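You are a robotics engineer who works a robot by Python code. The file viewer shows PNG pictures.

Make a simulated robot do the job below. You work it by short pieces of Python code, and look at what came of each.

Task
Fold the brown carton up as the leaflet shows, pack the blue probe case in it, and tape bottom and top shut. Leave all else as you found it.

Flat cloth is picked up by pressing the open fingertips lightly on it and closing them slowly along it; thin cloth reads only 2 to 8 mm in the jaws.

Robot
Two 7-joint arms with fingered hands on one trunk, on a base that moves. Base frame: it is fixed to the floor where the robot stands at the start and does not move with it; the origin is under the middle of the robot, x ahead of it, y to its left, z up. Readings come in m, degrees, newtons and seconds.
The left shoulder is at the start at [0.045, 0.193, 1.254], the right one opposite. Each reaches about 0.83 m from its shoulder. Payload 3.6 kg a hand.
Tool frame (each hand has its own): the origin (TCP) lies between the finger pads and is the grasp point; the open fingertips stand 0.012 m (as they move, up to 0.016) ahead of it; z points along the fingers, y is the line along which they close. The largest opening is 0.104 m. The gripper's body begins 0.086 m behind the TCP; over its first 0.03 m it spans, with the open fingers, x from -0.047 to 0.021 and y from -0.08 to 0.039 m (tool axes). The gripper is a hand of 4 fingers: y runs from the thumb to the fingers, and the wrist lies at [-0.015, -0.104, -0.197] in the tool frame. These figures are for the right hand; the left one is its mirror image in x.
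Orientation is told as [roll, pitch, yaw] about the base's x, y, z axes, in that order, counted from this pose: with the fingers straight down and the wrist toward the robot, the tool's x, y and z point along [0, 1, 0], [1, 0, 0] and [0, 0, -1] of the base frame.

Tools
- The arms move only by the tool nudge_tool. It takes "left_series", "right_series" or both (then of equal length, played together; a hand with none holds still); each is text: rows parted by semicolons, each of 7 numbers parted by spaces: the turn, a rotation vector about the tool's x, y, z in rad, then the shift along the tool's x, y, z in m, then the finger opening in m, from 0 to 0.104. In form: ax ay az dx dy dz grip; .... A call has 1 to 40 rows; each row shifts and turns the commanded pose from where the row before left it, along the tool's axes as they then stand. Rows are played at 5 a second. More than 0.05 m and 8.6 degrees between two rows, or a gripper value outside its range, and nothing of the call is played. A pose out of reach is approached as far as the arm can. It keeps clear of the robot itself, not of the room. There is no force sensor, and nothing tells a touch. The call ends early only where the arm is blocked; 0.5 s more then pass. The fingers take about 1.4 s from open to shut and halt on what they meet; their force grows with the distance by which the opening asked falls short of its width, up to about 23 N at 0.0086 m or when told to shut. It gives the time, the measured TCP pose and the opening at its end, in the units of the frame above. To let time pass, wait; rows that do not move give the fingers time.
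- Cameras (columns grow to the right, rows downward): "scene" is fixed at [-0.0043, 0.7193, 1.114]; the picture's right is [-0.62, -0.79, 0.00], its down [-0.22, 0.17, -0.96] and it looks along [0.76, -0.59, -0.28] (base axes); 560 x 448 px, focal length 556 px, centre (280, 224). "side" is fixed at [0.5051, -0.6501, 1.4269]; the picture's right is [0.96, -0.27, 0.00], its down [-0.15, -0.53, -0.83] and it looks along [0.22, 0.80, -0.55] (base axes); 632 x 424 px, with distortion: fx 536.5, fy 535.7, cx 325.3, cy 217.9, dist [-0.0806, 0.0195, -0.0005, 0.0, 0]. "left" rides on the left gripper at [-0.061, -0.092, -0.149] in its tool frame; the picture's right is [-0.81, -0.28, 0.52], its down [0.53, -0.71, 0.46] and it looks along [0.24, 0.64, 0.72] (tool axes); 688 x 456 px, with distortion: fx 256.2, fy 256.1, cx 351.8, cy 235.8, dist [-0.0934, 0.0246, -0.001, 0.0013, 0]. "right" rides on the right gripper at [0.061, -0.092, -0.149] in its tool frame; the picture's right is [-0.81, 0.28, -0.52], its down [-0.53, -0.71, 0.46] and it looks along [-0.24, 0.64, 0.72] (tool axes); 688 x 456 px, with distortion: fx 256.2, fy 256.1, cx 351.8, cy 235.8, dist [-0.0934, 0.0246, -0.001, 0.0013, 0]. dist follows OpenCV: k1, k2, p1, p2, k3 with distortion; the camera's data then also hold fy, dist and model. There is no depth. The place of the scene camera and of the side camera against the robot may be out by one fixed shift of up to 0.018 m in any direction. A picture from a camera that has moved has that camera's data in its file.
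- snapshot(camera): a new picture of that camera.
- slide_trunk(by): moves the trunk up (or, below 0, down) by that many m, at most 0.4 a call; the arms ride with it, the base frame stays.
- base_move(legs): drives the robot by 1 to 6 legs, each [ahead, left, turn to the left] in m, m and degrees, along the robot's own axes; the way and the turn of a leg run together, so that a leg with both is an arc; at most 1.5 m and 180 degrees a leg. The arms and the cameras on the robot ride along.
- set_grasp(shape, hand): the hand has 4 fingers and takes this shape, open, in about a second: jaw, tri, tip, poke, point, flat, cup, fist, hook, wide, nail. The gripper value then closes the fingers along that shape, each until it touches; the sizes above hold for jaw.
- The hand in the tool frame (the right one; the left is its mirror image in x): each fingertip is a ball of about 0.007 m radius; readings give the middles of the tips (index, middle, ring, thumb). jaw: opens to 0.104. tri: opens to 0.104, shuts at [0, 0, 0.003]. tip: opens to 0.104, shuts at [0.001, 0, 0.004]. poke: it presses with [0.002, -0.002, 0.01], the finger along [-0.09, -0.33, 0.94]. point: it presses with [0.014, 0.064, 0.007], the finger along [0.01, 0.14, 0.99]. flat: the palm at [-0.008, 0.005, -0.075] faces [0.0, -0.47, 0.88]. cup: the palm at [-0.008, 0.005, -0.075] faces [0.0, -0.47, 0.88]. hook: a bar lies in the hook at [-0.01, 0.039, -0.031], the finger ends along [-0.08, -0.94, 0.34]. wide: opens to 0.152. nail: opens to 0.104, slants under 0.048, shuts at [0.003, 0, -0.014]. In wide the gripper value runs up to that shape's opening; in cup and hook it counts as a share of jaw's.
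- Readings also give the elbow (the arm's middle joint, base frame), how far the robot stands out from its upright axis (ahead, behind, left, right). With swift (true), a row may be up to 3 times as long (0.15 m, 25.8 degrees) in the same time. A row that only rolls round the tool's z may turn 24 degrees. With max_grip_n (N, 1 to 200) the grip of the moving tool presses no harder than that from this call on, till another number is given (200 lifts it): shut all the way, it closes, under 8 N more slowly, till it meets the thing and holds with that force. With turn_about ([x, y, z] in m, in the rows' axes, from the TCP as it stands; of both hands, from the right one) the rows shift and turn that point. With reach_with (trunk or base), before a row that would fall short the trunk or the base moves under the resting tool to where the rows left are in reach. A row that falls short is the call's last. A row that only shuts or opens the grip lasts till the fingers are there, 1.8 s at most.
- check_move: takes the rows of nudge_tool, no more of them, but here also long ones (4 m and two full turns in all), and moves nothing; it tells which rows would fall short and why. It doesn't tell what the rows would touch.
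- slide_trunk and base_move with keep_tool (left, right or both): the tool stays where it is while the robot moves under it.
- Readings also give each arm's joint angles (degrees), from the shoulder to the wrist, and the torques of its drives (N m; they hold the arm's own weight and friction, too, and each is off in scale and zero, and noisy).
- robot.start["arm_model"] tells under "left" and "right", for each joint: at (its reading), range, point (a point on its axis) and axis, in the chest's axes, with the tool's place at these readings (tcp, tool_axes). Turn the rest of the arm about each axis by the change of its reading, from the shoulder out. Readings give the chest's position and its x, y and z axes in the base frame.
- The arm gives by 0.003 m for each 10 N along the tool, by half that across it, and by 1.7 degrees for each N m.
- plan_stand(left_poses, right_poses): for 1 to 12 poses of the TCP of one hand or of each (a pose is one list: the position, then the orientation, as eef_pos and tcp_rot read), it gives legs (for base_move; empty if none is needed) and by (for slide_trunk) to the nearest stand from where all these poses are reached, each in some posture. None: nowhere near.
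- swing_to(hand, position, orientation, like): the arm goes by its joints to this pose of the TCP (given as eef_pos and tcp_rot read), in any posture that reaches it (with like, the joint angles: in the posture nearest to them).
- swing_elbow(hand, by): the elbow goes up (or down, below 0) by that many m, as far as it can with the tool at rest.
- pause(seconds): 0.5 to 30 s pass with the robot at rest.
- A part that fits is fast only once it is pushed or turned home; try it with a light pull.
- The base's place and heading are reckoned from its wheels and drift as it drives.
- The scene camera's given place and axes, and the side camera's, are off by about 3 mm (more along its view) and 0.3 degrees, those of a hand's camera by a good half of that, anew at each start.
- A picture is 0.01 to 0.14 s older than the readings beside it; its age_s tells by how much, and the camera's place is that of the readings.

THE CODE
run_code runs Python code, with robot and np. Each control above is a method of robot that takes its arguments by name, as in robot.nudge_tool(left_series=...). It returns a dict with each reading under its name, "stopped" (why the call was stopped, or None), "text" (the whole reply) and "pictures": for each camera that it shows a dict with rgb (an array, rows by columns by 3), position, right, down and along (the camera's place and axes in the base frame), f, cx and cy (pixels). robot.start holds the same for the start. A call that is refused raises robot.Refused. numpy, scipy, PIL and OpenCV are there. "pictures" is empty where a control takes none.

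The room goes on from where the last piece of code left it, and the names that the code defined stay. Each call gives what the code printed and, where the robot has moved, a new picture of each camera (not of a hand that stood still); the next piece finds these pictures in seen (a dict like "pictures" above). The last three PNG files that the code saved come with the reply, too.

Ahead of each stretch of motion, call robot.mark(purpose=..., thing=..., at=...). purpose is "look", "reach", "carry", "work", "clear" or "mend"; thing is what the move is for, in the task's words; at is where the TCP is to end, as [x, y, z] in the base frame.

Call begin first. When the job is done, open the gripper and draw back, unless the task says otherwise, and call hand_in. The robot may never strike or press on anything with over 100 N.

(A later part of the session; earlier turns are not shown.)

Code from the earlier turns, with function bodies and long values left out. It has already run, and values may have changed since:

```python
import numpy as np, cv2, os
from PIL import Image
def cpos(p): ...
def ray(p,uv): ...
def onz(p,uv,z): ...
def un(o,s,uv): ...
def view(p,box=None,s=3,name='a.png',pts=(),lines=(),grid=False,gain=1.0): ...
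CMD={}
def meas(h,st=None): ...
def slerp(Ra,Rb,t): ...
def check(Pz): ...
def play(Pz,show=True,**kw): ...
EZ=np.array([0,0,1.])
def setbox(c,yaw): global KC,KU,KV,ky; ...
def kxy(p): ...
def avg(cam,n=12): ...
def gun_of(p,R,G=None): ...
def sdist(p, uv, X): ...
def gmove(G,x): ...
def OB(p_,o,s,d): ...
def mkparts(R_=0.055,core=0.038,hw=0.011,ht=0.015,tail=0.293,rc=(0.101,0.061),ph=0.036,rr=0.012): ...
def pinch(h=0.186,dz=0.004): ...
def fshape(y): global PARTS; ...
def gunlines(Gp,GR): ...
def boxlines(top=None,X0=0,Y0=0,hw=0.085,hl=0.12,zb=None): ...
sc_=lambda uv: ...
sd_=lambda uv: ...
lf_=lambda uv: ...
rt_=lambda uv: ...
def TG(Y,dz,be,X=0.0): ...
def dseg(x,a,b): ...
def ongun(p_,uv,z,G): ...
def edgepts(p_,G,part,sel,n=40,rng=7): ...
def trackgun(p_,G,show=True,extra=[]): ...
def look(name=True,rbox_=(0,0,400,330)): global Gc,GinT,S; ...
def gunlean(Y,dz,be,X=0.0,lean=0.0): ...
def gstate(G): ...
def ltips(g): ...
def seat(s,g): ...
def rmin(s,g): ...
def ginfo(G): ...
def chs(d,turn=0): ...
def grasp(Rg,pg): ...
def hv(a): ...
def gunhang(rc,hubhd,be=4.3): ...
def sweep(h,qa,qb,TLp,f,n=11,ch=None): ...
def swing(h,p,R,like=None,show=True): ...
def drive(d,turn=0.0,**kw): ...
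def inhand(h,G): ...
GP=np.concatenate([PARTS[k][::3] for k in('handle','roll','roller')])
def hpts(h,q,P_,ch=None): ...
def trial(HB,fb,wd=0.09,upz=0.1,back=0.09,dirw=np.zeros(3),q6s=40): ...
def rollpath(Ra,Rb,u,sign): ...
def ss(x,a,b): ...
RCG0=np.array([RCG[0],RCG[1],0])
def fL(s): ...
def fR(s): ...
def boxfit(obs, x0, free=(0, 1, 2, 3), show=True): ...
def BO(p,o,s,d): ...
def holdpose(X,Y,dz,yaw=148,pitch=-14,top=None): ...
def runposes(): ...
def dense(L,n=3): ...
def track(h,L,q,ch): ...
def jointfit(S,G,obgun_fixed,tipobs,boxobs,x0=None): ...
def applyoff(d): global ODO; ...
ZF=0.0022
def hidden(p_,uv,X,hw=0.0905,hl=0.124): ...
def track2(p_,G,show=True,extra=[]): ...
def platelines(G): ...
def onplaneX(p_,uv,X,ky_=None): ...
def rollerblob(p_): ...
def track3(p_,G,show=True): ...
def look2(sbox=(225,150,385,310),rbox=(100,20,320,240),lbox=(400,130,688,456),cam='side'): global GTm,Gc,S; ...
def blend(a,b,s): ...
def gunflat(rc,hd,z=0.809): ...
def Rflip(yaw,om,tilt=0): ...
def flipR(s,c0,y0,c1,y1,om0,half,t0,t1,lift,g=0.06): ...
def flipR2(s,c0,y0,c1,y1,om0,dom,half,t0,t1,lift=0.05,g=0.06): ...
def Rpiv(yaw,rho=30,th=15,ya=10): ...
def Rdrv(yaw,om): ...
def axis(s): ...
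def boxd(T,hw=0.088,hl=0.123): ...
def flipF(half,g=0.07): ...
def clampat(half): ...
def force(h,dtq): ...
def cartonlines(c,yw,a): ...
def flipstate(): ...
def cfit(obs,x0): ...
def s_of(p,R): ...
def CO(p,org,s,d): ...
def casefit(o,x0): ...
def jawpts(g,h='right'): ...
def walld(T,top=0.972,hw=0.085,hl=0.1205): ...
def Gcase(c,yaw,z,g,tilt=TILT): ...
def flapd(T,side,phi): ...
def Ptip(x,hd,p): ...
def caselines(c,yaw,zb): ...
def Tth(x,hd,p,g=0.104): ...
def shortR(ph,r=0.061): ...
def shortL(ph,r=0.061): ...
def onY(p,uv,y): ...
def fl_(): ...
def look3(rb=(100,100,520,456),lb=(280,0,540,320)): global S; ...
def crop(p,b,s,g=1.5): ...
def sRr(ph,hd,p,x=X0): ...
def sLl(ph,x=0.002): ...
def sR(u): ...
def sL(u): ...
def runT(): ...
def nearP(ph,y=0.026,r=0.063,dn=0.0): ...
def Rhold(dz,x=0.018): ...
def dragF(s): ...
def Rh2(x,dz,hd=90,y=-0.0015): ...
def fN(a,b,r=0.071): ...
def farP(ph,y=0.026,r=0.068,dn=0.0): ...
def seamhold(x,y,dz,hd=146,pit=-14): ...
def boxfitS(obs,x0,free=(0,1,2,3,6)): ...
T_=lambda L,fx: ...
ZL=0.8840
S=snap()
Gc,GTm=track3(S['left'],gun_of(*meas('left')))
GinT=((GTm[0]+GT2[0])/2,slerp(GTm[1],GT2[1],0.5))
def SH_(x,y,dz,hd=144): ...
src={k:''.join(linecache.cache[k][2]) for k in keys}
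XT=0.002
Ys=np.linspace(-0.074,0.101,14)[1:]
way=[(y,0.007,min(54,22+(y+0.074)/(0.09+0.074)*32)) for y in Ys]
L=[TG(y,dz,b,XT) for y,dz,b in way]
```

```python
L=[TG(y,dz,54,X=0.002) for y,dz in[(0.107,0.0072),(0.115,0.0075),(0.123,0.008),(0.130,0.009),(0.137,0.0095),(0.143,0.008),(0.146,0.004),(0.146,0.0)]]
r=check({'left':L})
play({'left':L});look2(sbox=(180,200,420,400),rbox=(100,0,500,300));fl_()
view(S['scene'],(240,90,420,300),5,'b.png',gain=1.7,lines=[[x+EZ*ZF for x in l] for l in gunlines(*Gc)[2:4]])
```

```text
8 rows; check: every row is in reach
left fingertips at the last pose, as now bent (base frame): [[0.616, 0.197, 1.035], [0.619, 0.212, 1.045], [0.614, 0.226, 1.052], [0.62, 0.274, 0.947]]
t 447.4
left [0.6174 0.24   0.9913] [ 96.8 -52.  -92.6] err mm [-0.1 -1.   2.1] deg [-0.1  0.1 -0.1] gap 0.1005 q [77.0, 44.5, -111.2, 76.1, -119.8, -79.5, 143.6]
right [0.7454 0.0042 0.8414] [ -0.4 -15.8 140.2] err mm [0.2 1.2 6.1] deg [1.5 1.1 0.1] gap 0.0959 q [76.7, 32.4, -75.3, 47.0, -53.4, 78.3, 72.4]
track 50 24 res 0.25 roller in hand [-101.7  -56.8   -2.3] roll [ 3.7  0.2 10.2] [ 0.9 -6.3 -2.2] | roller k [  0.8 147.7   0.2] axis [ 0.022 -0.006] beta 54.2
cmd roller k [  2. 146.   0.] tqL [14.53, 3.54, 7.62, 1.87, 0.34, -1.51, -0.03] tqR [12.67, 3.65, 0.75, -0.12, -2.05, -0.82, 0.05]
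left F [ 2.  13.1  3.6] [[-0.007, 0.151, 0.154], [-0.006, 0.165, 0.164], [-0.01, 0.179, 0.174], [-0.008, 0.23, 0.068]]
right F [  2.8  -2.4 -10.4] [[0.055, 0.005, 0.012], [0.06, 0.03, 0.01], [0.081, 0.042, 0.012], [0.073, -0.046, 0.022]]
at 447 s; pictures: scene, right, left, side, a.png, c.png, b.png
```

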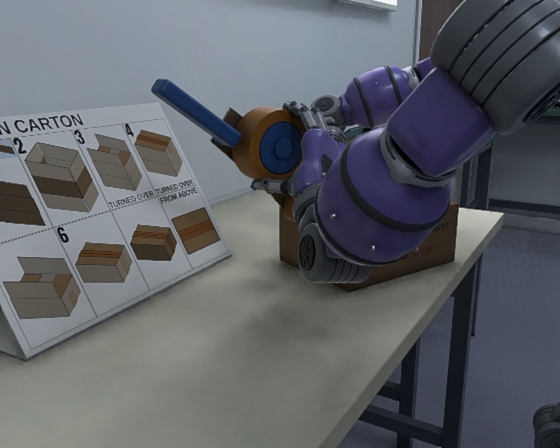

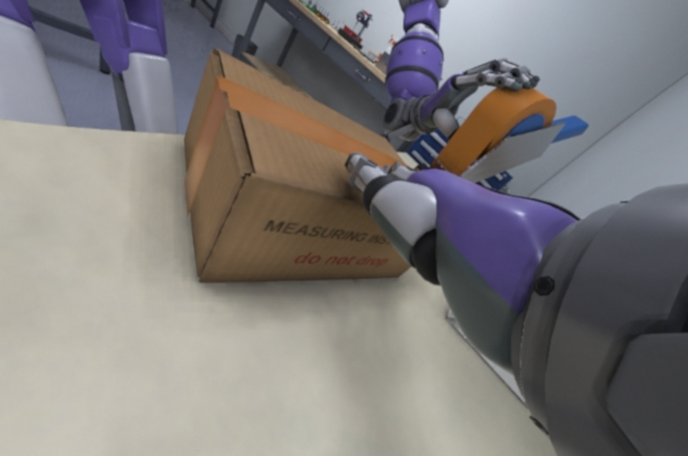

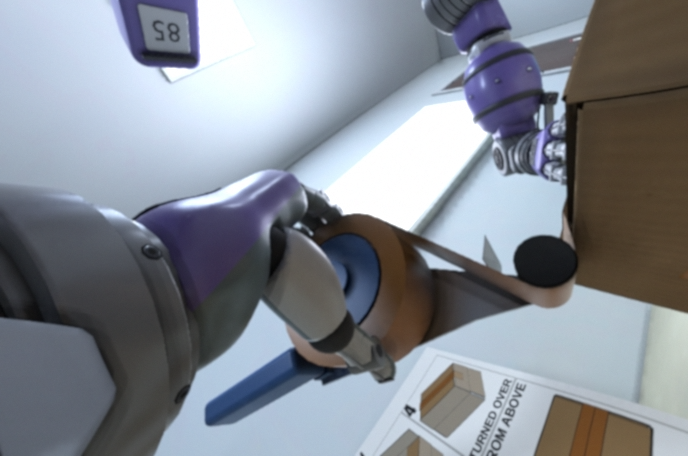

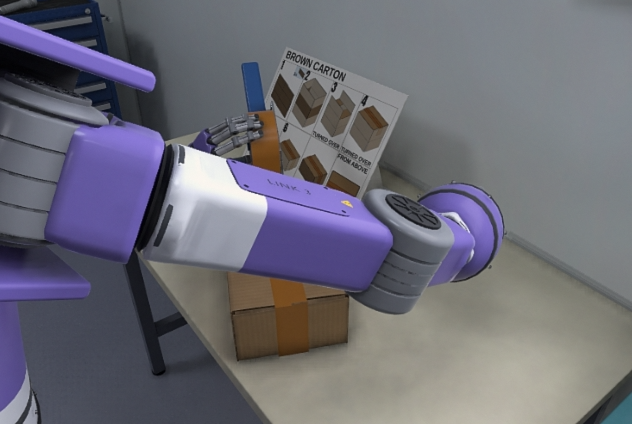

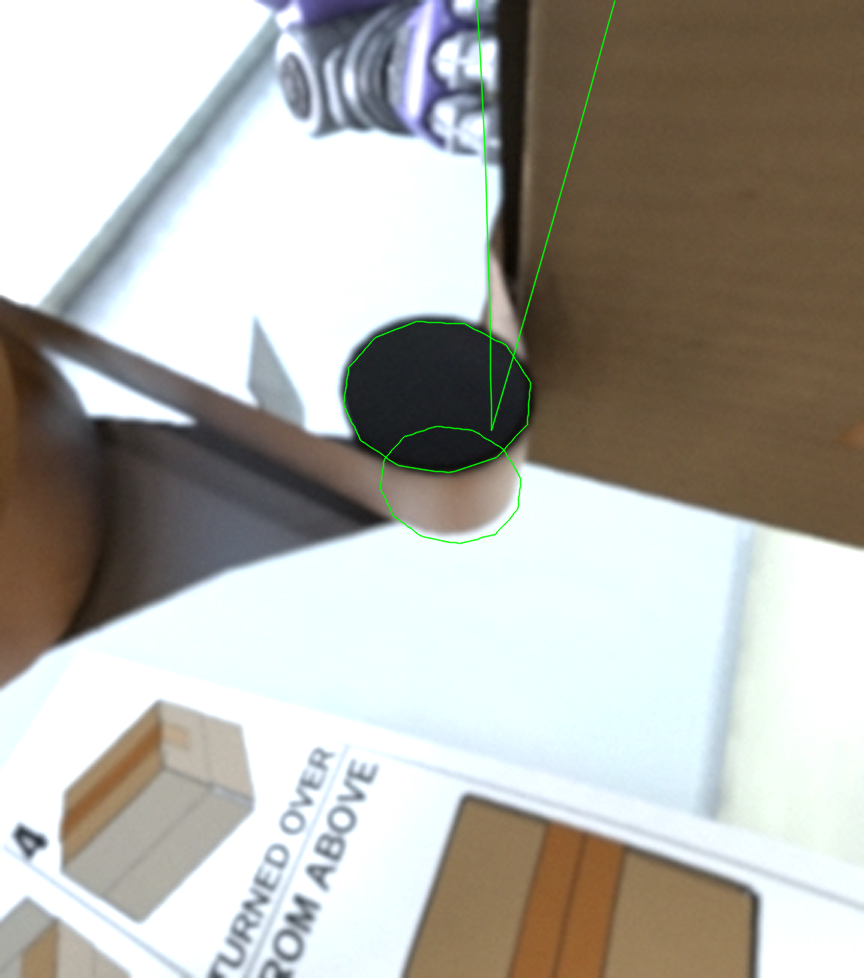

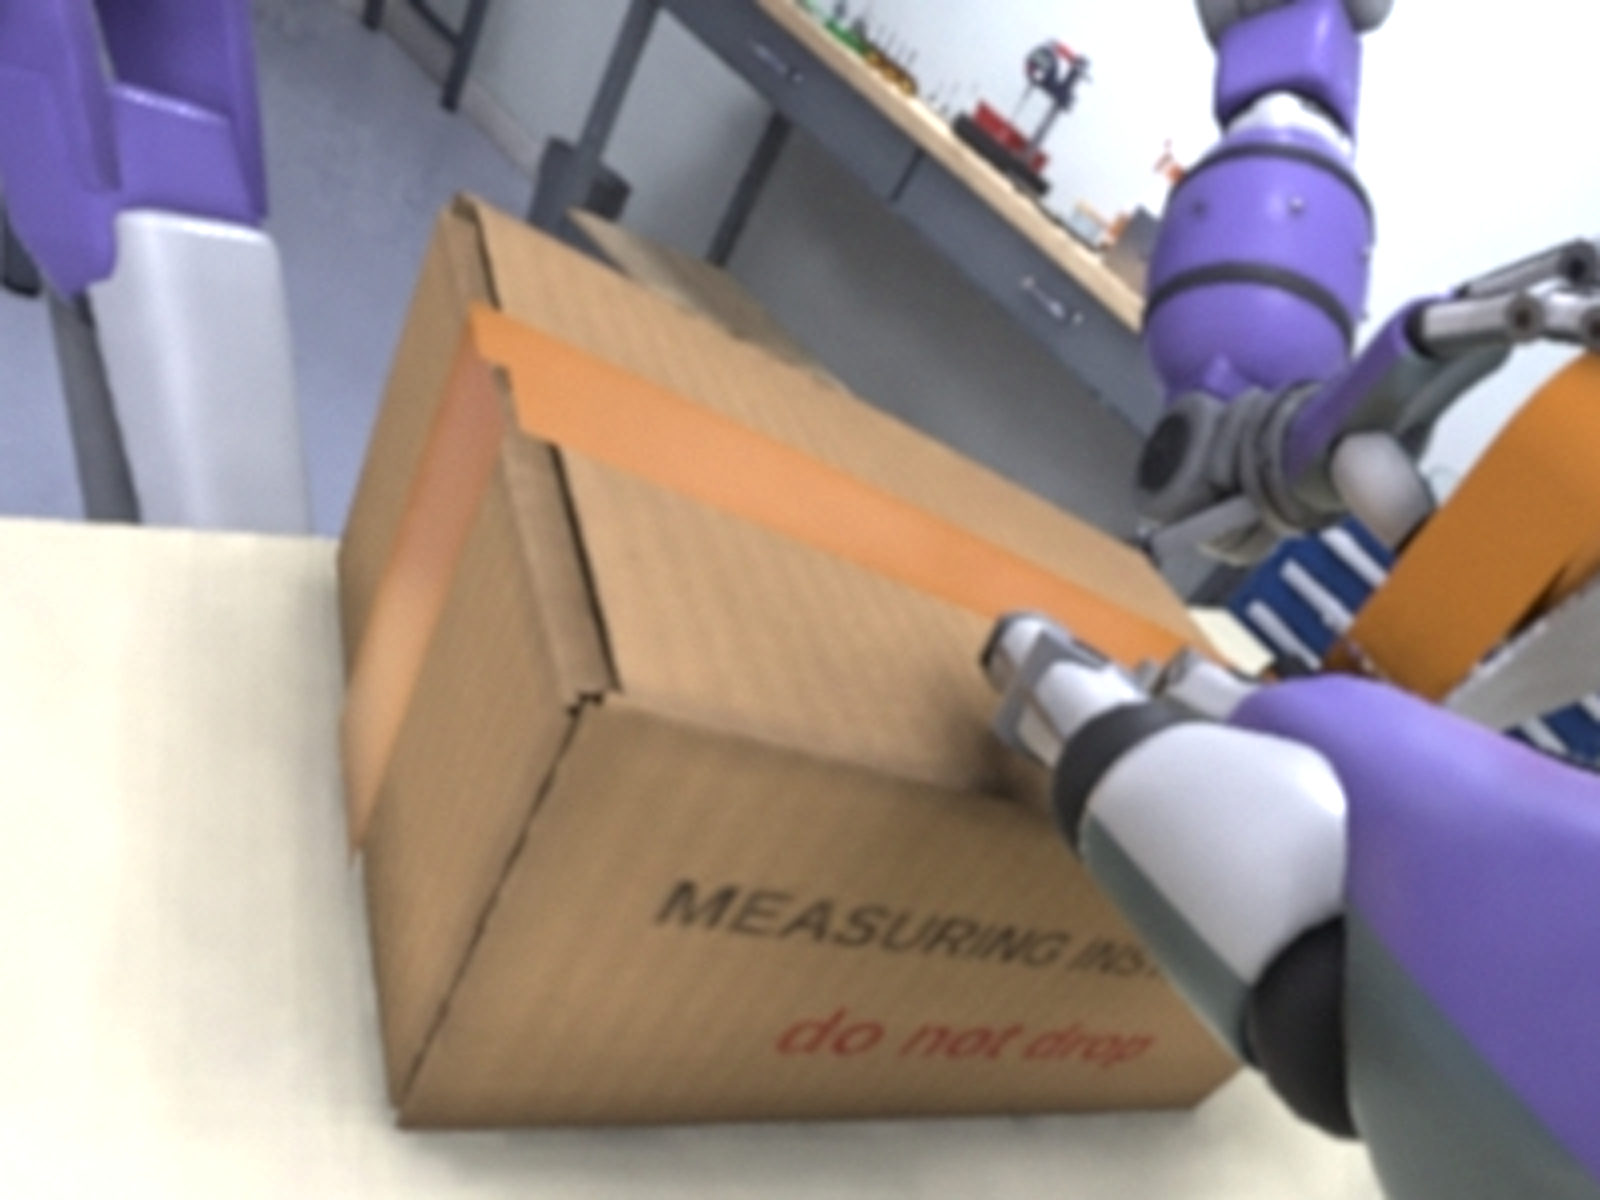

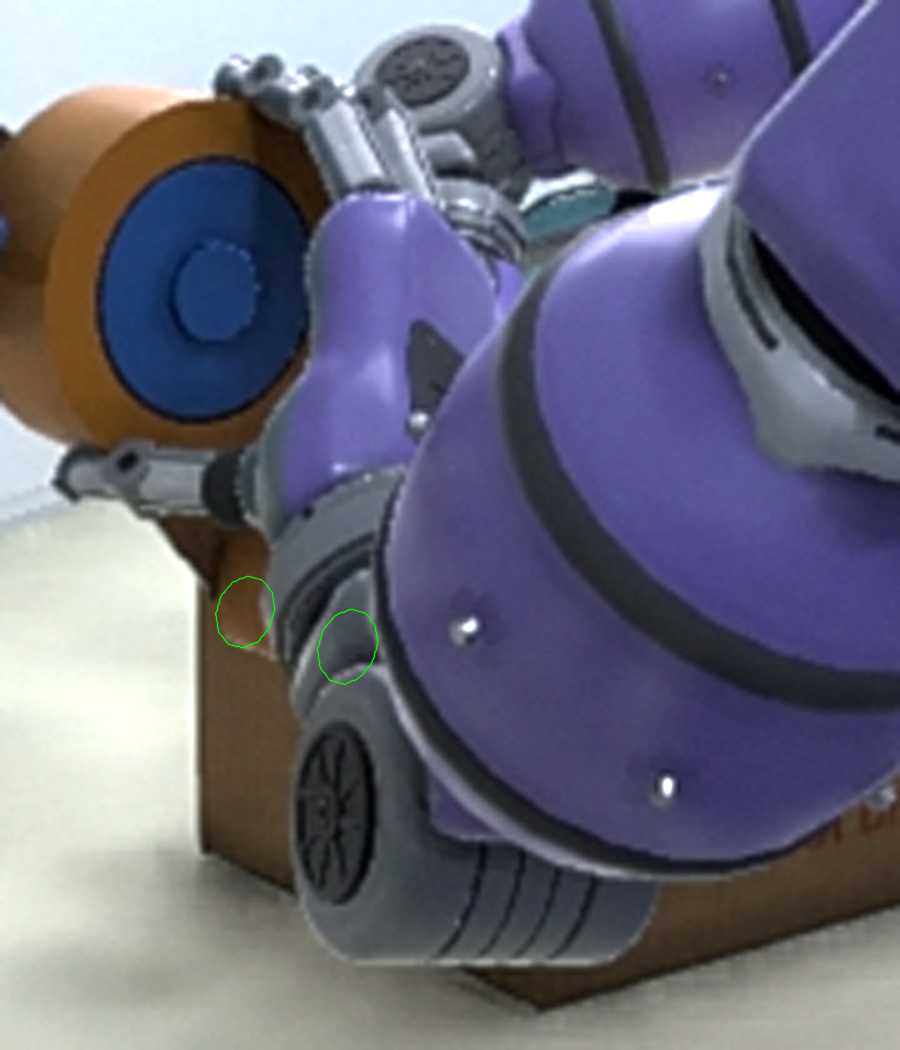

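```python
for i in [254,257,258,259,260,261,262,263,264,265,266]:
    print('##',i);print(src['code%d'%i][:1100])
GT_keep=GinT
for Y,dz,b in[(0.146,0,54),(0.123,-0.058,54),(0.123,-0.058,40),(0.118,-0.038,40),(0.143,-0.063,36),(0.149,-0.073,36)]:
    p,R,_=TG(Y,dz,b);G=gun_of(p,R);X=G[0]+GP@G[1].T
    print((Y,dz,b),'cam',np.round(kxy(p+R@[-0.061,-0.092,-0.149]),3),'wrist',np.round(kxy(p+R@[0.015,-0.104,-0.197]),3),'gun zmin %.3f'%X[:,2].min())
```

```text
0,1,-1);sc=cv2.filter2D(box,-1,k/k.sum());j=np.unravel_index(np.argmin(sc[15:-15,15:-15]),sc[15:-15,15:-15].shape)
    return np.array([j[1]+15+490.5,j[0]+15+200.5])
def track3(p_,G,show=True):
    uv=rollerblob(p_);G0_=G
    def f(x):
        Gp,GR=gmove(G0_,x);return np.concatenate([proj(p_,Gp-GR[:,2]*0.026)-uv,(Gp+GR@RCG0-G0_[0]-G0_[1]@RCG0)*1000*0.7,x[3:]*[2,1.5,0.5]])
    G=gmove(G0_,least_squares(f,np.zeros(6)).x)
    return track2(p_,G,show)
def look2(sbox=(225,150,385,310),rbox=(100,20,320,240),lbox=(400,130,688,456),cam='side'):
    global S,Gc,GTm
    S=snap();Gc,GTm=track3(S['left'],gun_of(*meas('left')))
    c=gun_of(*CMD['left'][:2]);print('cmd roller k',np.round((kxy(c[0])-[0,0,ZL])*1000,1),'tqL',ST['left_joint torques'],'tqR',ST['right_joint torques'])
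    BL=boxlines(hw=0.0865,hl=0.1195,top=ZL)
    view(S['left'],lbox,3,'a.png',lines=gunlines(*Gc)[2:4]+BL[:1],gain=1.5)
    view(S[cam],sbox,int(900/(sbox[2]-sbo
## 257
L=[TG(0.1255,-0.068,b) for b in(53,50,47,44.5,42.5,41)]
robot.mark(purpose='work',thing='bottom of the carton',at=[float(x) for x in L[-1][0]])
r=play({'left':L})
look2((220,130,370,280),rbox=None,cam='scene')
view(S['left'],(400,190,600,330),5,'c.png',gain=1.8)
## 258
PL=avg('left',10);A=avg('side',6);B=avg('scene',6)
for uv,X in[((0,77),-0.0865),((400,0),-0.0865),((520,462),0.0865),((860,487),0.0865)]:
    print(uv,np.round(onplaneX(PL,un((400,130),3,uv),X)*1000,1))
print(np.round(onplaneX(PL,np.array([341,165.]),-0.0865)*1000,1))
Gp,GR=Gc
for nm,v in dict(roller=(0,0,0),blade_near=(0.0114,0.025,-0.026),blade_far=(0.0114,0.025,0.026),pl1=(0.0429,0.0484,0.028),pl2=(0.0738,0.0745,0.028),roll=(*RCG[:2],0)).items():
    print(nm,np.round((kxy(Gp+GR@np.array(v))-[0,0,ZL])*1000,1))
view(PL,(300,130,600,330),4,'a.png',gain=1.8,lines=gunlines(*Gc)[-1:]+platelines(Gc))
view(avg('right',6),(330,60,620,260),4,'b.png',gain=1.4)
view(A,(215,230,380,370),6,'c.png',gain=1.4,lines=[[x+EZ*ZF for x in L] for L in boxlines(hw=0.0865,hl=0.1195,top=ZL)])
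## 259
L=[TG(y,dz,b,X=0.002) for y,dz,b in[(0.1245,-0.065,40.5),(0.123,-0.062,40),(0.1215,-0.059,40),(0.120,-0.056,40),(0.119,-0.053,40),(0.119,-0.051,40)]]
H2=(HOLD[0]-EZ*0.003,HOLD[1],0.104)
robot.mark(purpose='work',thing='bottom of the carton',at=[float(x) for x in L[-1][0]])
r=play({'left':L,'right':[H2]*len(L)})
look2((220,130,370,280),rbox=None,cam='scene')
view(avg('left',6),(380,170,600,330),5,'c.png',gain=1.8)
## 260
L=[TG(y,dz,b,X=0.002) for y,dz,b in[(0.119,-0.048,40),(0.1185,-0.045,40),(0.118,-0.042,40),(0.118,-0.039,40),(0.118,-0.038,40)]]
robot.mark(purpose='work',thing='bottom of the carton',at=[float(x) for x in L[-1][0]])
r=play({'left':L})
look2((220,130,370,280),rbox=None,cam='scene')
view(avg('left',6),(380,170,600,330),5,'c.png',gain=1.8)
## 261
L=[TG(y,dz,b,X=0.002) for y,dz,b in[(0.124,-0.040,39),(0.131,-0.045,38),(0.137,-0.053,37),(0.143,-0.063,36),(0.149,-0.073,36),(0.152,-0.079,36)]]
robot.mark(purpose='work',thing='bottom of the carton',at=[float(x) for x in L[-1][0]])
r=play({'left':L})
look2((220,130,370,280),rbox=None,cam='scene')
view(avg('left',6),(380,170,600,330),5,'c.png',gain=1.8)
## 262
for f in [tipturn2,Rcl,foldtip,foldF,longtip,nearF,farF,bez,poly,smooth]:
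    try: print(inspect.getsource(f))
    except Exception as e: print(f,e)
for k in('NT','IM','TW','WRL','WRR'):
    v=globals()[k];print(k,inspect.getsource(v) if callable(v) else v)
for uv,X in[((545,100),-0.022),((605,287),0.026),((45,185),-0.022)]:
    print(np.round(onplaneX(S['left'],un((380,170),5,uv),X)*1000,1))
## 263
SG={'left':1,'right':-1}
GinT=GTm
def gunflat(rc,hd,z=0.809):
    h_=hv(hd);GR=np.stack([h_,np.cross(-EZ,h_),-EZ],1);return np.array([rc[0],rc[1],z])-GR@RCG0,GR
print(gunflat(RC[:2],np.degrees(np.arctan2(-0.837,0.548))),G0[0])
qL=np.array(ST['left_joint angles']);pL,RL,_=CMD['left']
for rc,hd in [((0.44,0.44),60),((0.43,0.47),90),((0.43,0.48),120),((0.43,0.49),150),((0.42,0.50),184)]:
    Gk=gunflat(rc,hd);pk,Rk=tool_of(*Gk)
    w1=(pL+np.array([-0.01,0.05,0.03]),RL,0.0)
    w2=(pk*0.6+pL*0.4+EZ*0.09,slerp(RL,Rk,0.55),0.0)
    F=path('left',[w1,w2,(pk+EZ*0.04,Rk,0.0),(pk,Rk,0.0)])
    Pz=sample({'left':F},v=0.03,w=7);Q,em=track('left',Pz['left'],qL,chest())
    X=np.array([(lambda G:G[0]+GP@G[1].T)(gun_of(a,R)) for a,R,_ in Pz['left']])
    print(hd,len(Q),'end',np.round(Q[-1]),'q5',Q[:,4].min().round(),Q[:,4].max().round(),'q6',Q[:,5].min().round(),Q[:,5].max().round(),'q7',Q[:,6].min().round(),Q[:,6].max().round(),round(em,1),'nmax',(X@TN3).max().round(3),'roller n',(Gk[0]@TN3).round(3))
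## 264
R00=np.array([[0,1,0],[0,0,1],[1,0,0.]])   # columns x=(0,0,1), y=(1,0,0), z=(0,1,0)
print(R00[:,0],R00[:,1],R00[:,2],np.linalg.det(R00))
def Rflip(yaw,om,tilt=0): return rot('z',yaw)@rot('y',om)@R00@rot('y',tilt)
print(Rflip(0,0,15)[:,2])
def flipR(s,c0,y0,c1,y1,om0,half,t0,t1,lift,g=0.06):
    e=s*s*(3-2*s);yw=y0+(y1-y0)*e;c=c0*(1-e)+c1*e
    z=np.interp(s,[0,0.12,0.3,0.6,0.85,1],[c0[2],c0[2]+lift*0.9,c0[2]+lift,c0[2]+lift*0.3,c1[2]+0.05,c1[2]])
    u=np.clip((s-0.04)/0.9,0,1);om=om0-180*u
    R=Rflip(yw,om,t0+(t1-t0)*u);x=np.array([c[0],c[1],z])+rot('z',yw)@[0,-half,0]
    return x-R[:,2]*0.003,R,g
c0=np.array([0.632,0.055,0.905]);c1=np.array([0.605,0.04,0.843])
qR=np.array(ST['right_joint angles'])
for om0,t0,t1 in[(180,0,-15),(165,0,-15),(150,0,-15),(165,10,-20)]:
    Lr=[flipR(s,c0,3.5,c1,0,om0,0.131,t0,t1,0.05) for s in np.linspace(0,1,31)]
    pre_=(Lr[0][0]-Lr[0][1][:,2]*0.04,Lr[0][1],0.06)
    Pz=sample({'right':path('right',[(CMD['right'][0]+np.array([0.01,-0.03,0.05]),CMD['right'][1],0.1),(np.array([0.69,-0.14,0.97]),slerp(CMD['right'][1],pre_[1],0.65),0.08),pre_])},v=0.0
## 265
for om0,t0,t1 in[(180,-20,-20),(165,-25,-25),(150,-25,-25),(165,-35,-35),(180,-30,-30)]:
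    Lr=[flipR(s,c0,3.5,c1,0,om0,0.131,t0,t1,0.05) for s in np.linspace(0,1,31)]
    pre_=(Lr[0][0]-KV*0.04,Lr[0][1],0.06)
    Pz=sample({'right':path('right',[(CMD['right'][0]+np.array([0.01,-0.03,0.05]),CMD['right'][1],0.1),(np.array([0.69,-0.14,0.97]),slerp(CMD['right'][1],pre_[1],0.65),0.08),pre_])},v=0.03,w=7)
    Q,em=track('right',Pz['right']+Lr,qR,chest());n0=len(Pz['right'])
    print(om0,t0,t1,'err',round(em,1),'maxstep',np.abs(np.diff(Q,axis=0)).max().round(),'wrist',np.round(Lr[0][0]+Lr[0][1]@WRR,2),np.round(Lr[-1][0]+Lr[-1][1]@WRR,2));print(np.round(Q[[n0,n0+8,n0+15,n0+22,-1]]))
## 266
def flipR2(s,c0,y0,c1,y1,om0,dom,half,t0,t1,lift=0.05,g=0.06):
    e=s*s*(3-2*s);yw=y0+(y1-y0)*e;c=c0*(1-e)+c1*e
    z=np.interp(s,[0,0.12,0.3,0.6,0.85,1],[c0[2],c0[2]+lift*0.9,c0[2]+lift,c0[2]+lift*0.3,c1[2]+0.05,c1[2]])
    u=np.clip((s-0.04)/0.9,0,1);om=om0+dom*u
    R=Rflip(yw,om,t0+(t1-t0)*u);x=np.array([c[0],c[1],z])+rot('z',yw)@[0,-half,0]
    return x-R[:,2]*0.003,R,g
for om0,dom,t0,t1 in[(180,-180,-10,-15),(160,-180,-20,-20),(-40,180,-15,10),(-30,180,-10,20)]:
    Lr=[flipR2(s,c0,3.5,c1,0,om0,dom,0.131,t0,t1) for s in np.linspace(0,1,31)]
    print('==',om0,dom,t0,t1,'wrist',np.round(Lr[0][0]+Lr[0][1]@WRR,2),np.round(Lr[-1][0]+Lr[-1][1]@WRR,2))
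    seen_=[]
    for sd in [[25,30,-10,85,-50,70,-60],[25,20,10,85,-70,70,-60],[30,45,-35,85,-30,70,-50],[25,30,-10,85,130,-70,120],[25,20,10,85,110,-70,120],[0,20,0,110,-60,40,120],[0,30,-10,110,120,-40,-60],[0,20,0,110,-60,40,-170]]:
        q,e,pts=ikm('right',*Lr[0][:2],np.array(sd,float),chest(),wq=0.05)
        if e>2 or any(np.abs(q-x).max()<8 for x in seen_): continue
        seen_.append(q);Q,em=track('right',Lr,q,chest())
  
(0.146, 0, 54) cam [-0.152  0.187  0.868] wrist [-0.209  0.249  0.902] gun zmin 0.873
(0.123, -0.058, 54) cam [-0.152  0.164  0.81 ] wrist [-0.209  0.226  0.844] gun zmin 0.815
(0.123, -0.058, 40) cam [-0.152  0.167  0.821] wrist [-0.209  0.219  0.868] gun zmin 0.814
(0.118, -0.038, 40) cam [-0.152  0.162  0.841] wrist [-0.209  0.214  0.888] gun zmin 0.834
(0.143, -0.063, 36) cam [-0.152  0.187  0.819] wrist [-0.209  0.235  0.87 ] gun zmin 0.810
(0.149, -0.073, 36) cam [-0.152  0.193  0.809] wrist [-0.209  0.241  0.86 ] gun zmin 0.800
at 447 s; pictures: none, as the robot has not moved
```

```python
def onplaneY(p_,uv,Y):
    o=kxy(cpos(p_));v=ray(p_,uv);v=np.array([v@KU,v@KV,v[2]]);return o+v*(Y-o[1])/v[1]
for uv in[(122,595),(200,615),(122,722),(198,762),(42,682),(315,805)]: print(uv,np.round(onplaneY(S['scene'],un((270,90),4,uv),0.1186)-[0,0,0.7795+ZF],4))
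GT_old=GinT;GinT=GTm
way=[(0.144,-0.004),(0.142,-0.009),(0.137,-0.012),(0.131,-0.013),(0.1255,-0.015),(0.124,-0.020),(0.1235,-0.028),(0.1235,-0.036),(0.1235,-0.044),(0.1235,-0.051),(0.1235,-0.056)]
L=[]
for i,(y,dz) in enumerate(way):
    new=TG(y,dz,54,X=0.001+0.001*min(1,(i+1)/3));R=slerp(CMD['left'][1],new[1],min(1,(i+1)/3))
    L.append((new[0]+new[1]@GinT[0]-R@GinT[0],R,0.0))
print(np.round(L[0][0]-CMD['left'][0],4))
r=check({'left':L})
if 'every row' in r['text']:
    robot.mark(purpose='work',thing='tape down the left end wall',at=[float(v) for v in L[-1][0]])
    play({'left':L});look2(sbox=(180,200,420,400),rbox=None);fl_()
    view(S['scene'],(240,130,420,340),5,'b.png',gain=1.7,lines=[[x+EZ*ZF for x in l] for l in gunlines(*Gc)[2:4]])
```

```text
(122, 595) [0.0358 0.1186 0.053 ]
(200, 615) [-0.0159  0.1186  0.0582]
(122, 722) [ 0.0351  0.1186 -0.0025]
(198, 762) [-0.0163  0.1186 -0.0036]
(42, 682) [ 0.0945  0.1186 -0.0023]
(315, 805) [-0.0869  0.1186  0.0024]
[ 0.0002 -0.0048 -0.002 ]
11 rows; check: every row is in reach
left fingertips at the last pose, as now bent (base frame): [[0.615, 0.172, 0.979], [0.618, 0.186, 0.989], [0.614, 0.2, 0.998], [0.62, 0.252, 0.892]]
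t 450.1
left [0.6159 0.2186 0.9375] [ 97.5 -49.9 -94.1] err mm [-1.8  3.   2.3] deg [ 1.9 -0.2  0.3] gap 0.1006 q [70.7, 36.9, -111.3, 64.0, -121.9, -85.2, 143.0]
right [0.7457 0.0036 0.8417] [ -0.5 -16.1 140.6] err mm [0.5 0.6 6.4] deg [1.7 1.3 0.5] gap 0.0 q [76.6, 32.4, -75.1, 46.6, -53.2, 78.7, 71.8]
track 44 20 res 0.27 roller in hand [-97.1 -57.6   4.6] roll [ 7.8  1.2 11.5] [ 1.7 -2.9 -1.2] | roller k [  6.9 134.6 -52.1] axis [0.061 0.03 ] beta 51.2
cmd roller k [  2.  123.5 -56. ] tqL [11.6, -1.81, 4.92, 4.8, -0.93, -1.6, 0.96] tqR [12.18, 1.82, 0.71, 0.07, -1.74, -1.32, 0.13]
left F [2.6 2.8 0.5] [[-0.008, 0.128, 0.099], [-0.006, 0.142, 0.111], [-0.012, 0.155, 0.12], [-0.008, 0.21, 0.016]]
right F [  2.4   1.1 -13.1] [[0.055, 0.004, 0.012], [0.059, 0.028, 0.01], [0.081, 0.041, 0.013], [0.074, -0.047, 0.023]]
at 450 s; pictures: scene, right, left, side, a.png, b.png
```

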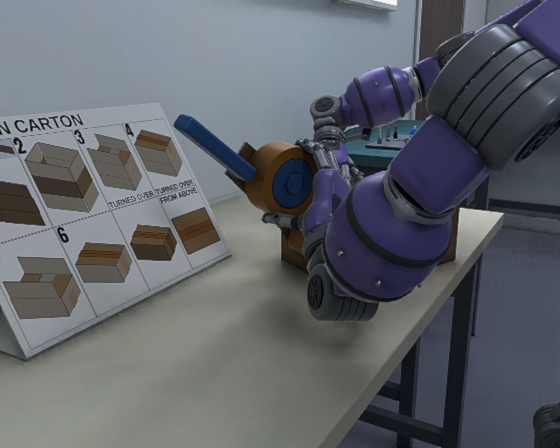

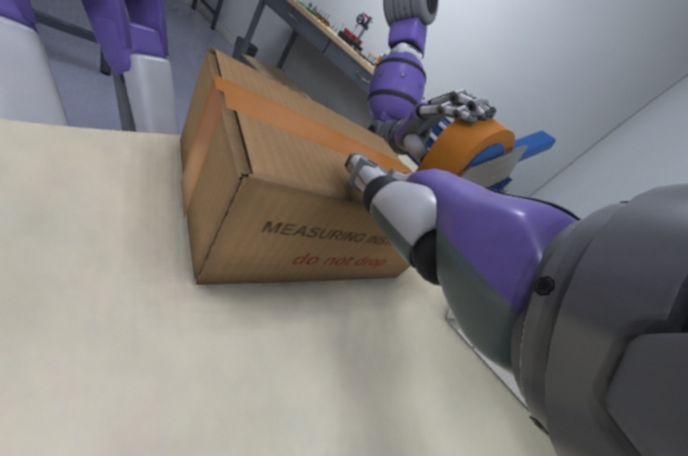

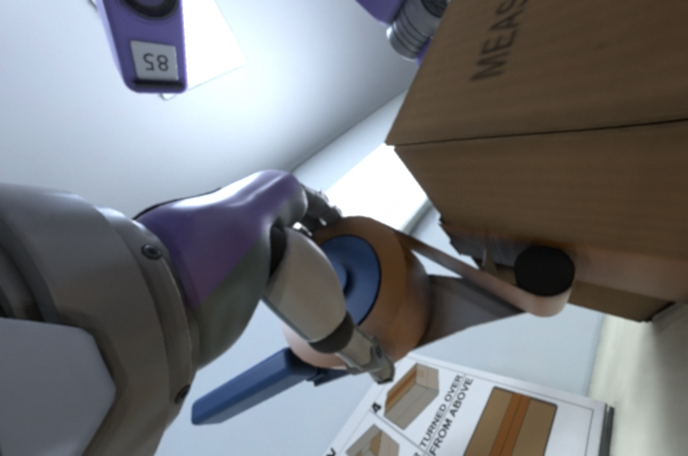

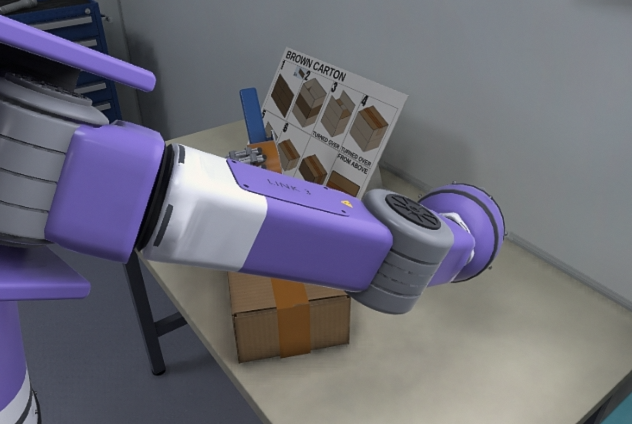

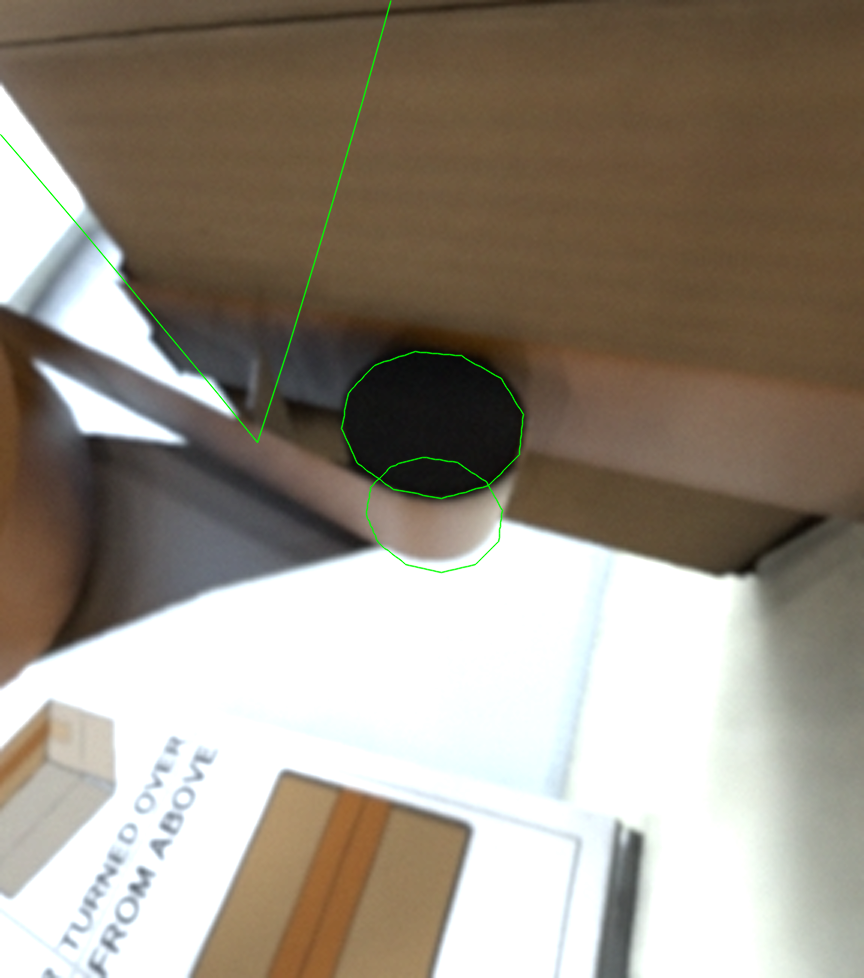

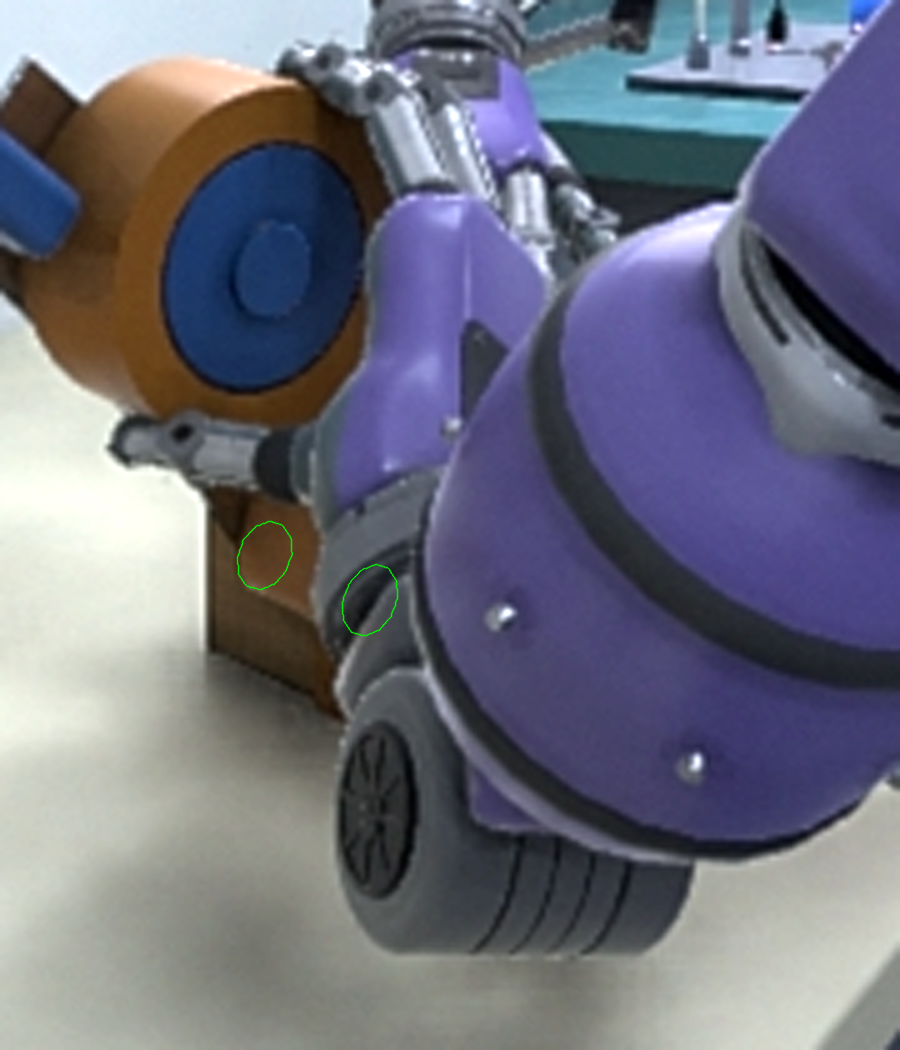

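```python
def webclr(Y,dz,b,ey=0.123):
    h=np.array([np.sin(np.radians(b)),np.cos(np.radians(b))]);p=np.array([-h[1],h[0]])
    c0=np.array([Y,dz]);c1=c0+h*RCG0[0]+p*RCG0[1];d=c1-c0;D=np.linalg.norm(d);u=d/D;a=np.arcsin((0.0116+0.0535)/D)
    w=np.array([u[0]*np.cos(a)-u[1]*np.sin(a),u[0]*np.sin(a)+u[1]*np.cos(a)]);n=np.array([w[1],-w[0]])
    t0=c0+n*0.0116;bl=c0+h*0.0114+p*0.025
    return np.round([-(np.array([ey,0])-t0)@n*1000,(bl[0]-ey)*1000,bl[1]*1000],1)
for w in[(0.1346,-0.052,51),(0.1346,-0.055,48),(0.1346,-0.056,44),(0.137,-0.058,40),(0.141,-0.061,37),(0.147,-0.066,35),(0.150,-0.07,34),(0.1356,-0.064,41),(0.1356,-0.035,40),(0.137,-0.053,37),(0.143,-0.063,36),(0.149,-0.073,36)]: print(w,webclr(*w))
p,R=meas('left');print(np.round(kxy(p+R@[0.015,-0.104,-0.197]),3),np.round(kxy(p+R@[-0.061,-0.092,-0.149]),3))
o=kxy(cpos(S['scene']));v=ray(S['scene'],un((240,130),5,(500,950)));v=np.array([v@KU,v@KV,v[2]])
for x in(-0.17,-0.19,-0.21): print(np.round(o+v*(x-o[0])/v[0],3))
```

```text
(0.1346, -0.052, 51) [ 12.    4.7 -25.4]
(0.1346, -0.055, 48) [  8.4   3.3 -28.8]
(0.1346, -0.056, 44) [  4.1   1.5 -30.4]
(0.137, -0.058, 40) [  1.6   2.2 -33.2]
(0.141, -0.061, 37) [  0.8   4.9 -36.9]
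(0.147, -0.066, 35) [  1.6  10.1 -42.3]
(0.15, -0.07, 34) [  1.   12.6 -46.6]
(0.1356, -0.064, 41) [ -0.9   1.2 -39. ]
(0.1356, -0.035, 40) [  9.4   0.8 -10.2]
(0.137, -0.053, 37) [  0.8   0.9 -28.9]
(0.143, -0.063, 36) [  0.6   6.5 -39.1]
(0.149, -0.073, 36) [  1.4  12.5 -49.1]
[-0.206  0.233  0.851] [-0.149  0.172  0.816]
[-0.17   0.206  0.794]
[-0.19   0.224  0.807]
[-0.21   0.241  0.82 ]
at 450 s; pictures: none, as the robot has not moved
```

```python
L=[TG(y,dz,b,X=0.002) for y,dz,b in[(0.124,-0.059,51),(0.127,-0.059,47),(0.131,-0.059,43),(0.136,-0.060,40),(0.141,-0.062,37.5),(0.147,-0.066,35.5),(0.152,-0.071,35)]]
r=check({'left':L})
if 'every row' in r['text']:
    robot.mark(purpose='work',thing='cut the top tape',at=[float(v) for v in L[-1][0]])
    play({'left':L});look2(sbox=(180,200,420,400),rbox=None);fl_()
    view(S['scene'],(240,130,420,340),5,'b.png',gain=1.7,lines=[[x+EZ*ZF for x in l] for l in gunlines(*Gc)[2:4]])
    view(avg('left',6),(380,170,600,330),5,'c.png',gain=1.8)
```

```text
7 rows; check: every row is in reach
left fingertips at the last pose, as now bent (base frame): [[0.614, 0.153, 0.957], [0.616, 0.162, 0.973], [0.612, 0.173, 0.985], [0.62, 0.255, 0.901]]
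t 452.0
left [0.6156 0.206  0.9317] [ 96.7 -32.8 -93.9] err mm [-1.6 -0.8  2.8] deg [-0.   0.1 -0. ] gap 0.1 q [75.1, 38.3, -115.8, 66.5, -128.0, -79.9, 130.8]
right [0.7439 0.0036 0.8411] [ -0.6 -15.9 140.6] err mm [-1.3  0.6  5.8] deg [1.7 1.1 0.4] gap 0.0 q [76.6, 32.4, -75.2, 46.7, -53.3, 78.7, 71.8]
track 50 24 res 0.47 roller in hand [-108.6  -47.    -3. ] roll [ 0.2  2.6 12. ] [ 1.6 -7.2 -6.1] | roller k [  0.  139.  -68.7] axis [-0.003 -0.021] beta 39.0
cmd roller k [  2. 152. -71.] tqL [13.47, 2.03, 6.62, 1.75, 0.38, -1.56, 0.01] tqR [13.22, 1.49, 0.94, 0.71, -1.33, -1.27, 0.2]
left F [ 3.2 11.   1.1] [[-0.009, 0.106, 0.081], [-0.006, 0.116, 0.093], [-0.011, 0.127, 0.106], [-0.006, 0.203, 0.017]]
right F [  1.8   1.3 -10.8] [[0.052, 0.004, 0.012], [0.058, 0.029, 0.01], [0.079, 0.041, 0.012], [0.072, -0.047, 0.022]]
2.2216551622134175
at 452 s; pictures: scene, left, side, a.png, b.png, c.png
```

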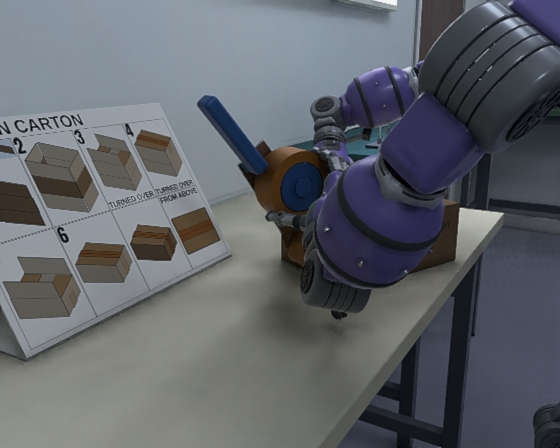

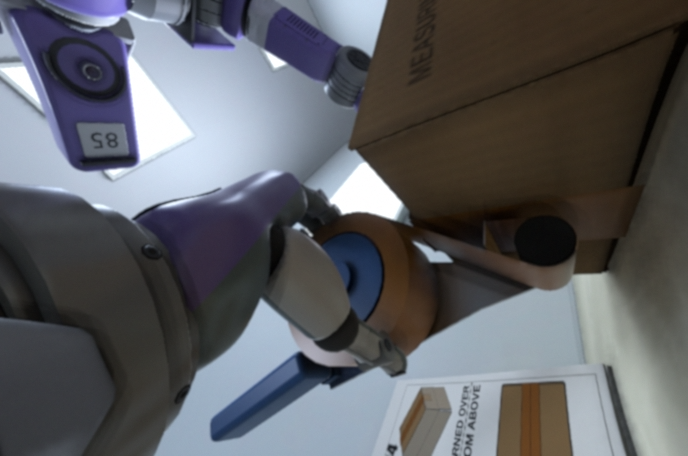

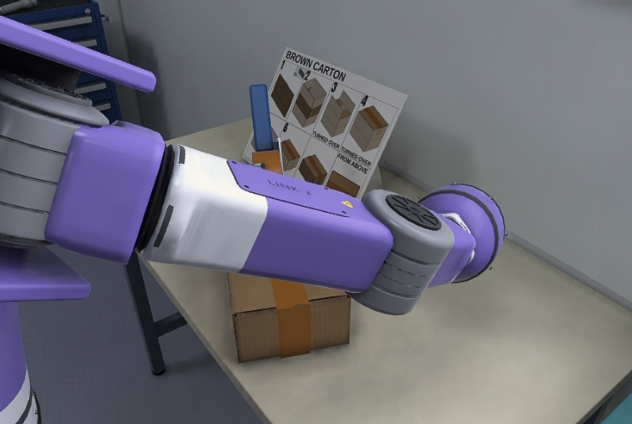

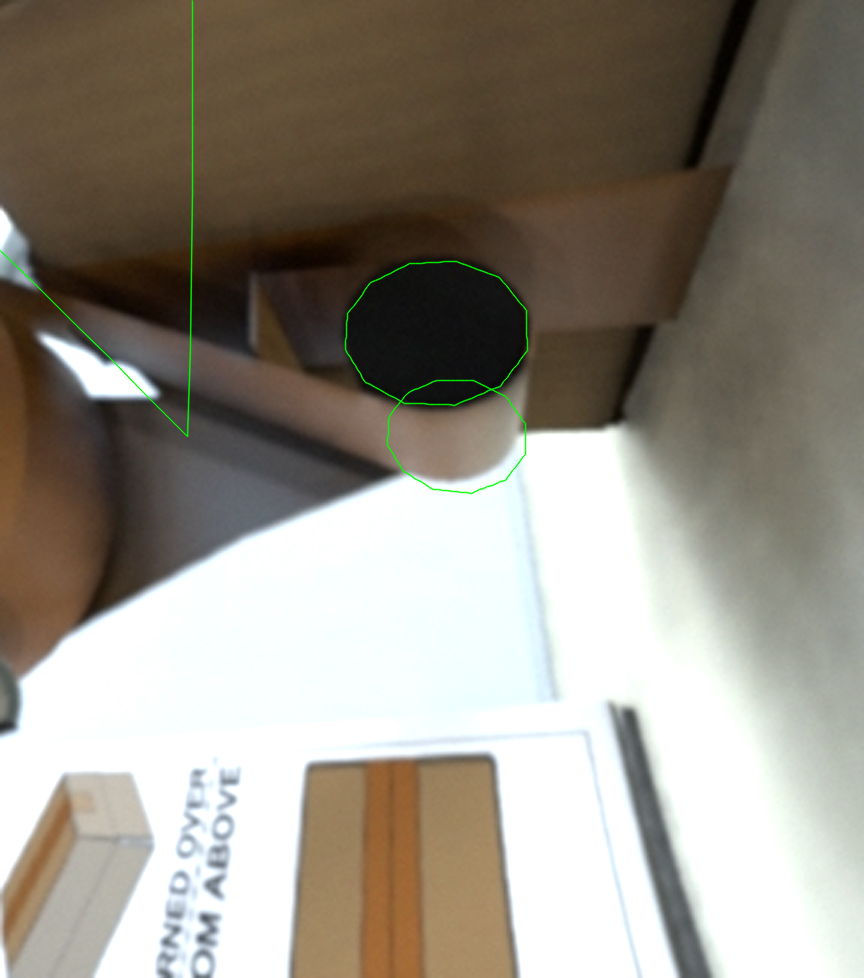

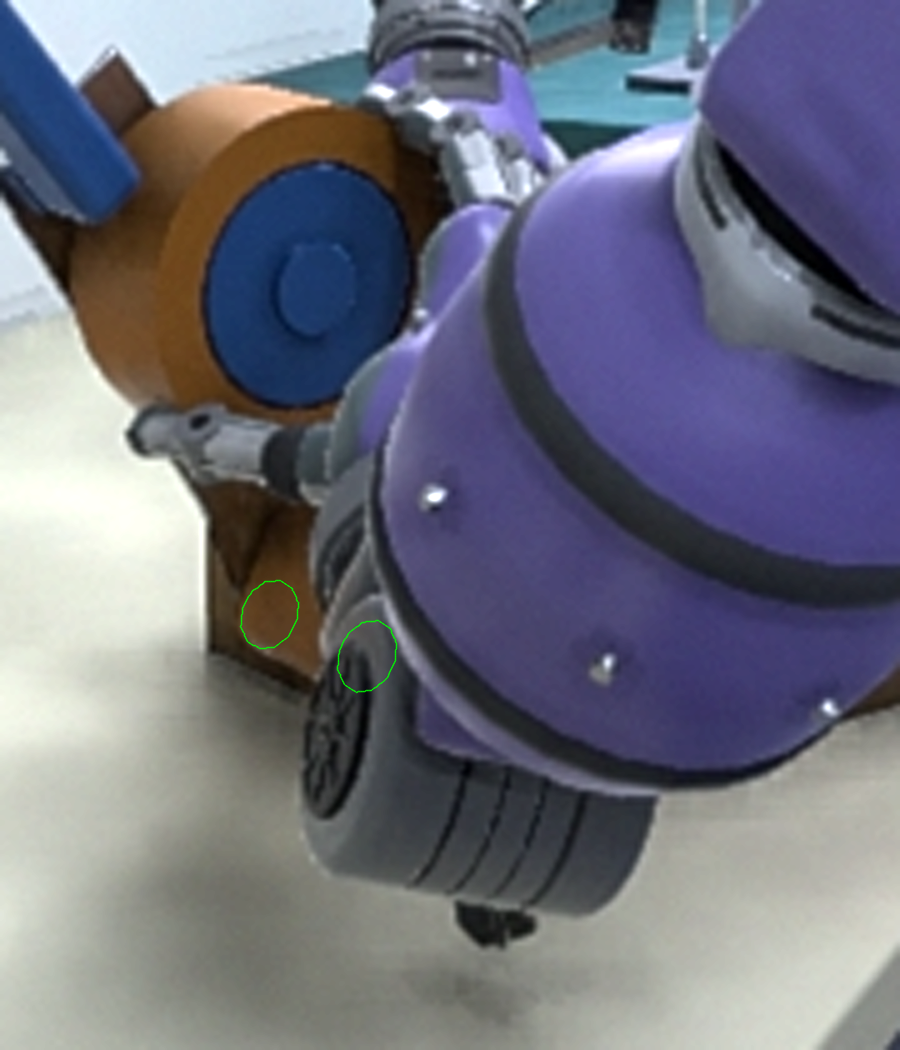

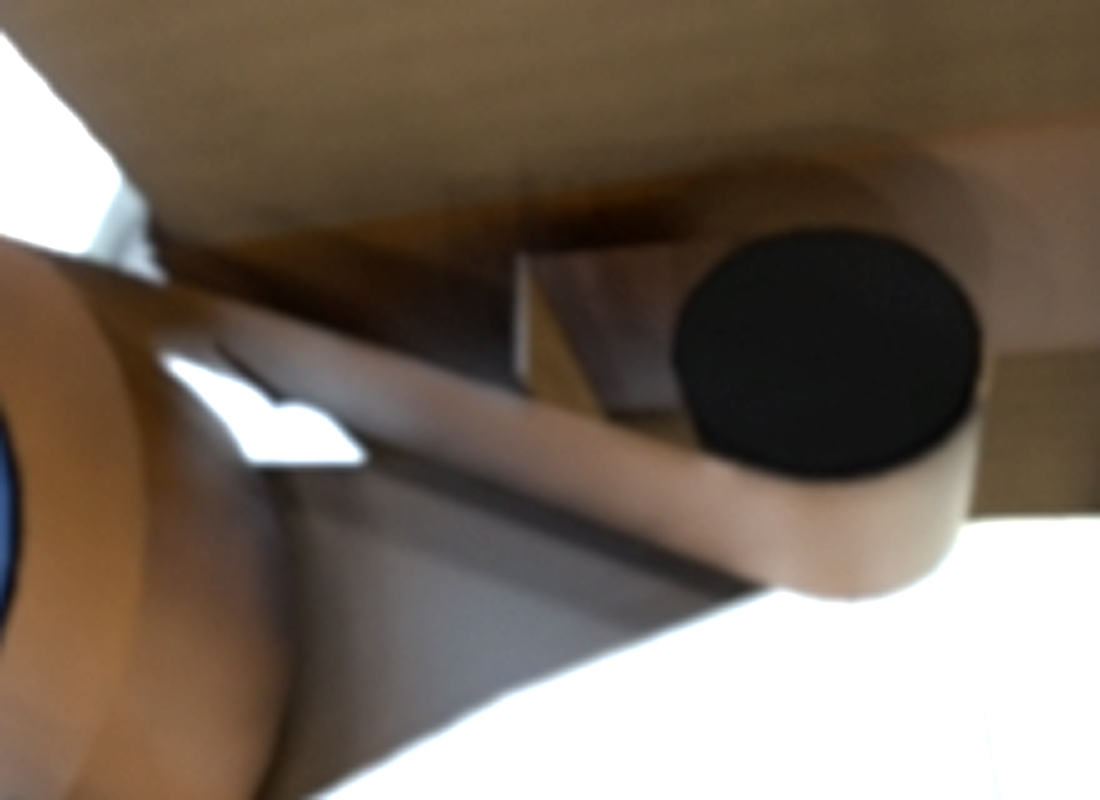

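```python
PL=avg('left',16)
im=PL['rgb'][195:285,400:560].astype(float);im=np.clip((im/255*3.2),0,1)**0.8*255
Image.fromarray(cv2.resize(im.astype(np.uint8),None,fx=8,fy=8,interpolation=cv2.INTER_CUBIC)).save('a.png')
for uv,X in[((520,255),-0.024),((700,238),-0.024),((200,248),-0.022),((1090,115),-0.022)]: print(uv,np.round(onplaneX(PL,un((380,170),5,uv),X)*1000,1))
for uv,X in[((352,148),-0.0865),((688,25),-0.0865),((606,272),0.0865)]: print(uv,np.round(onplaneX(PL,np.array(uv,float),X)*1000,1))
view(avg('right',6),(330,60,620,260),4,'b.png',gain=1.3)
print(np.round((kxy(Gc[0]+Gc[1]@[0.0114,0.025,0])-[0,0,ZL])*1000,1),webclr(0.139,-0.0687,39,0.121))
```

```text
5.432685834778254
(520, 255) [-24.  124.8 -43.1]
(700, 238) [-24.  125.5 -59.5]
(200, 248) [-22.  117.1  -5.8]
(1090, 115) [-22.  117.2 -90.2]
(352, 148) [-86.5 111.4  -0.7]
(688, 25) [ -86.5  114.8 -100.2]
(606, 272) [  86.5  119.3 -102. ]
6.353032560365638
[  0.5 126.8 -44.1] [ -0.1   5.7 -44.1]
at 452 s; pictures: a.png, b.png
```

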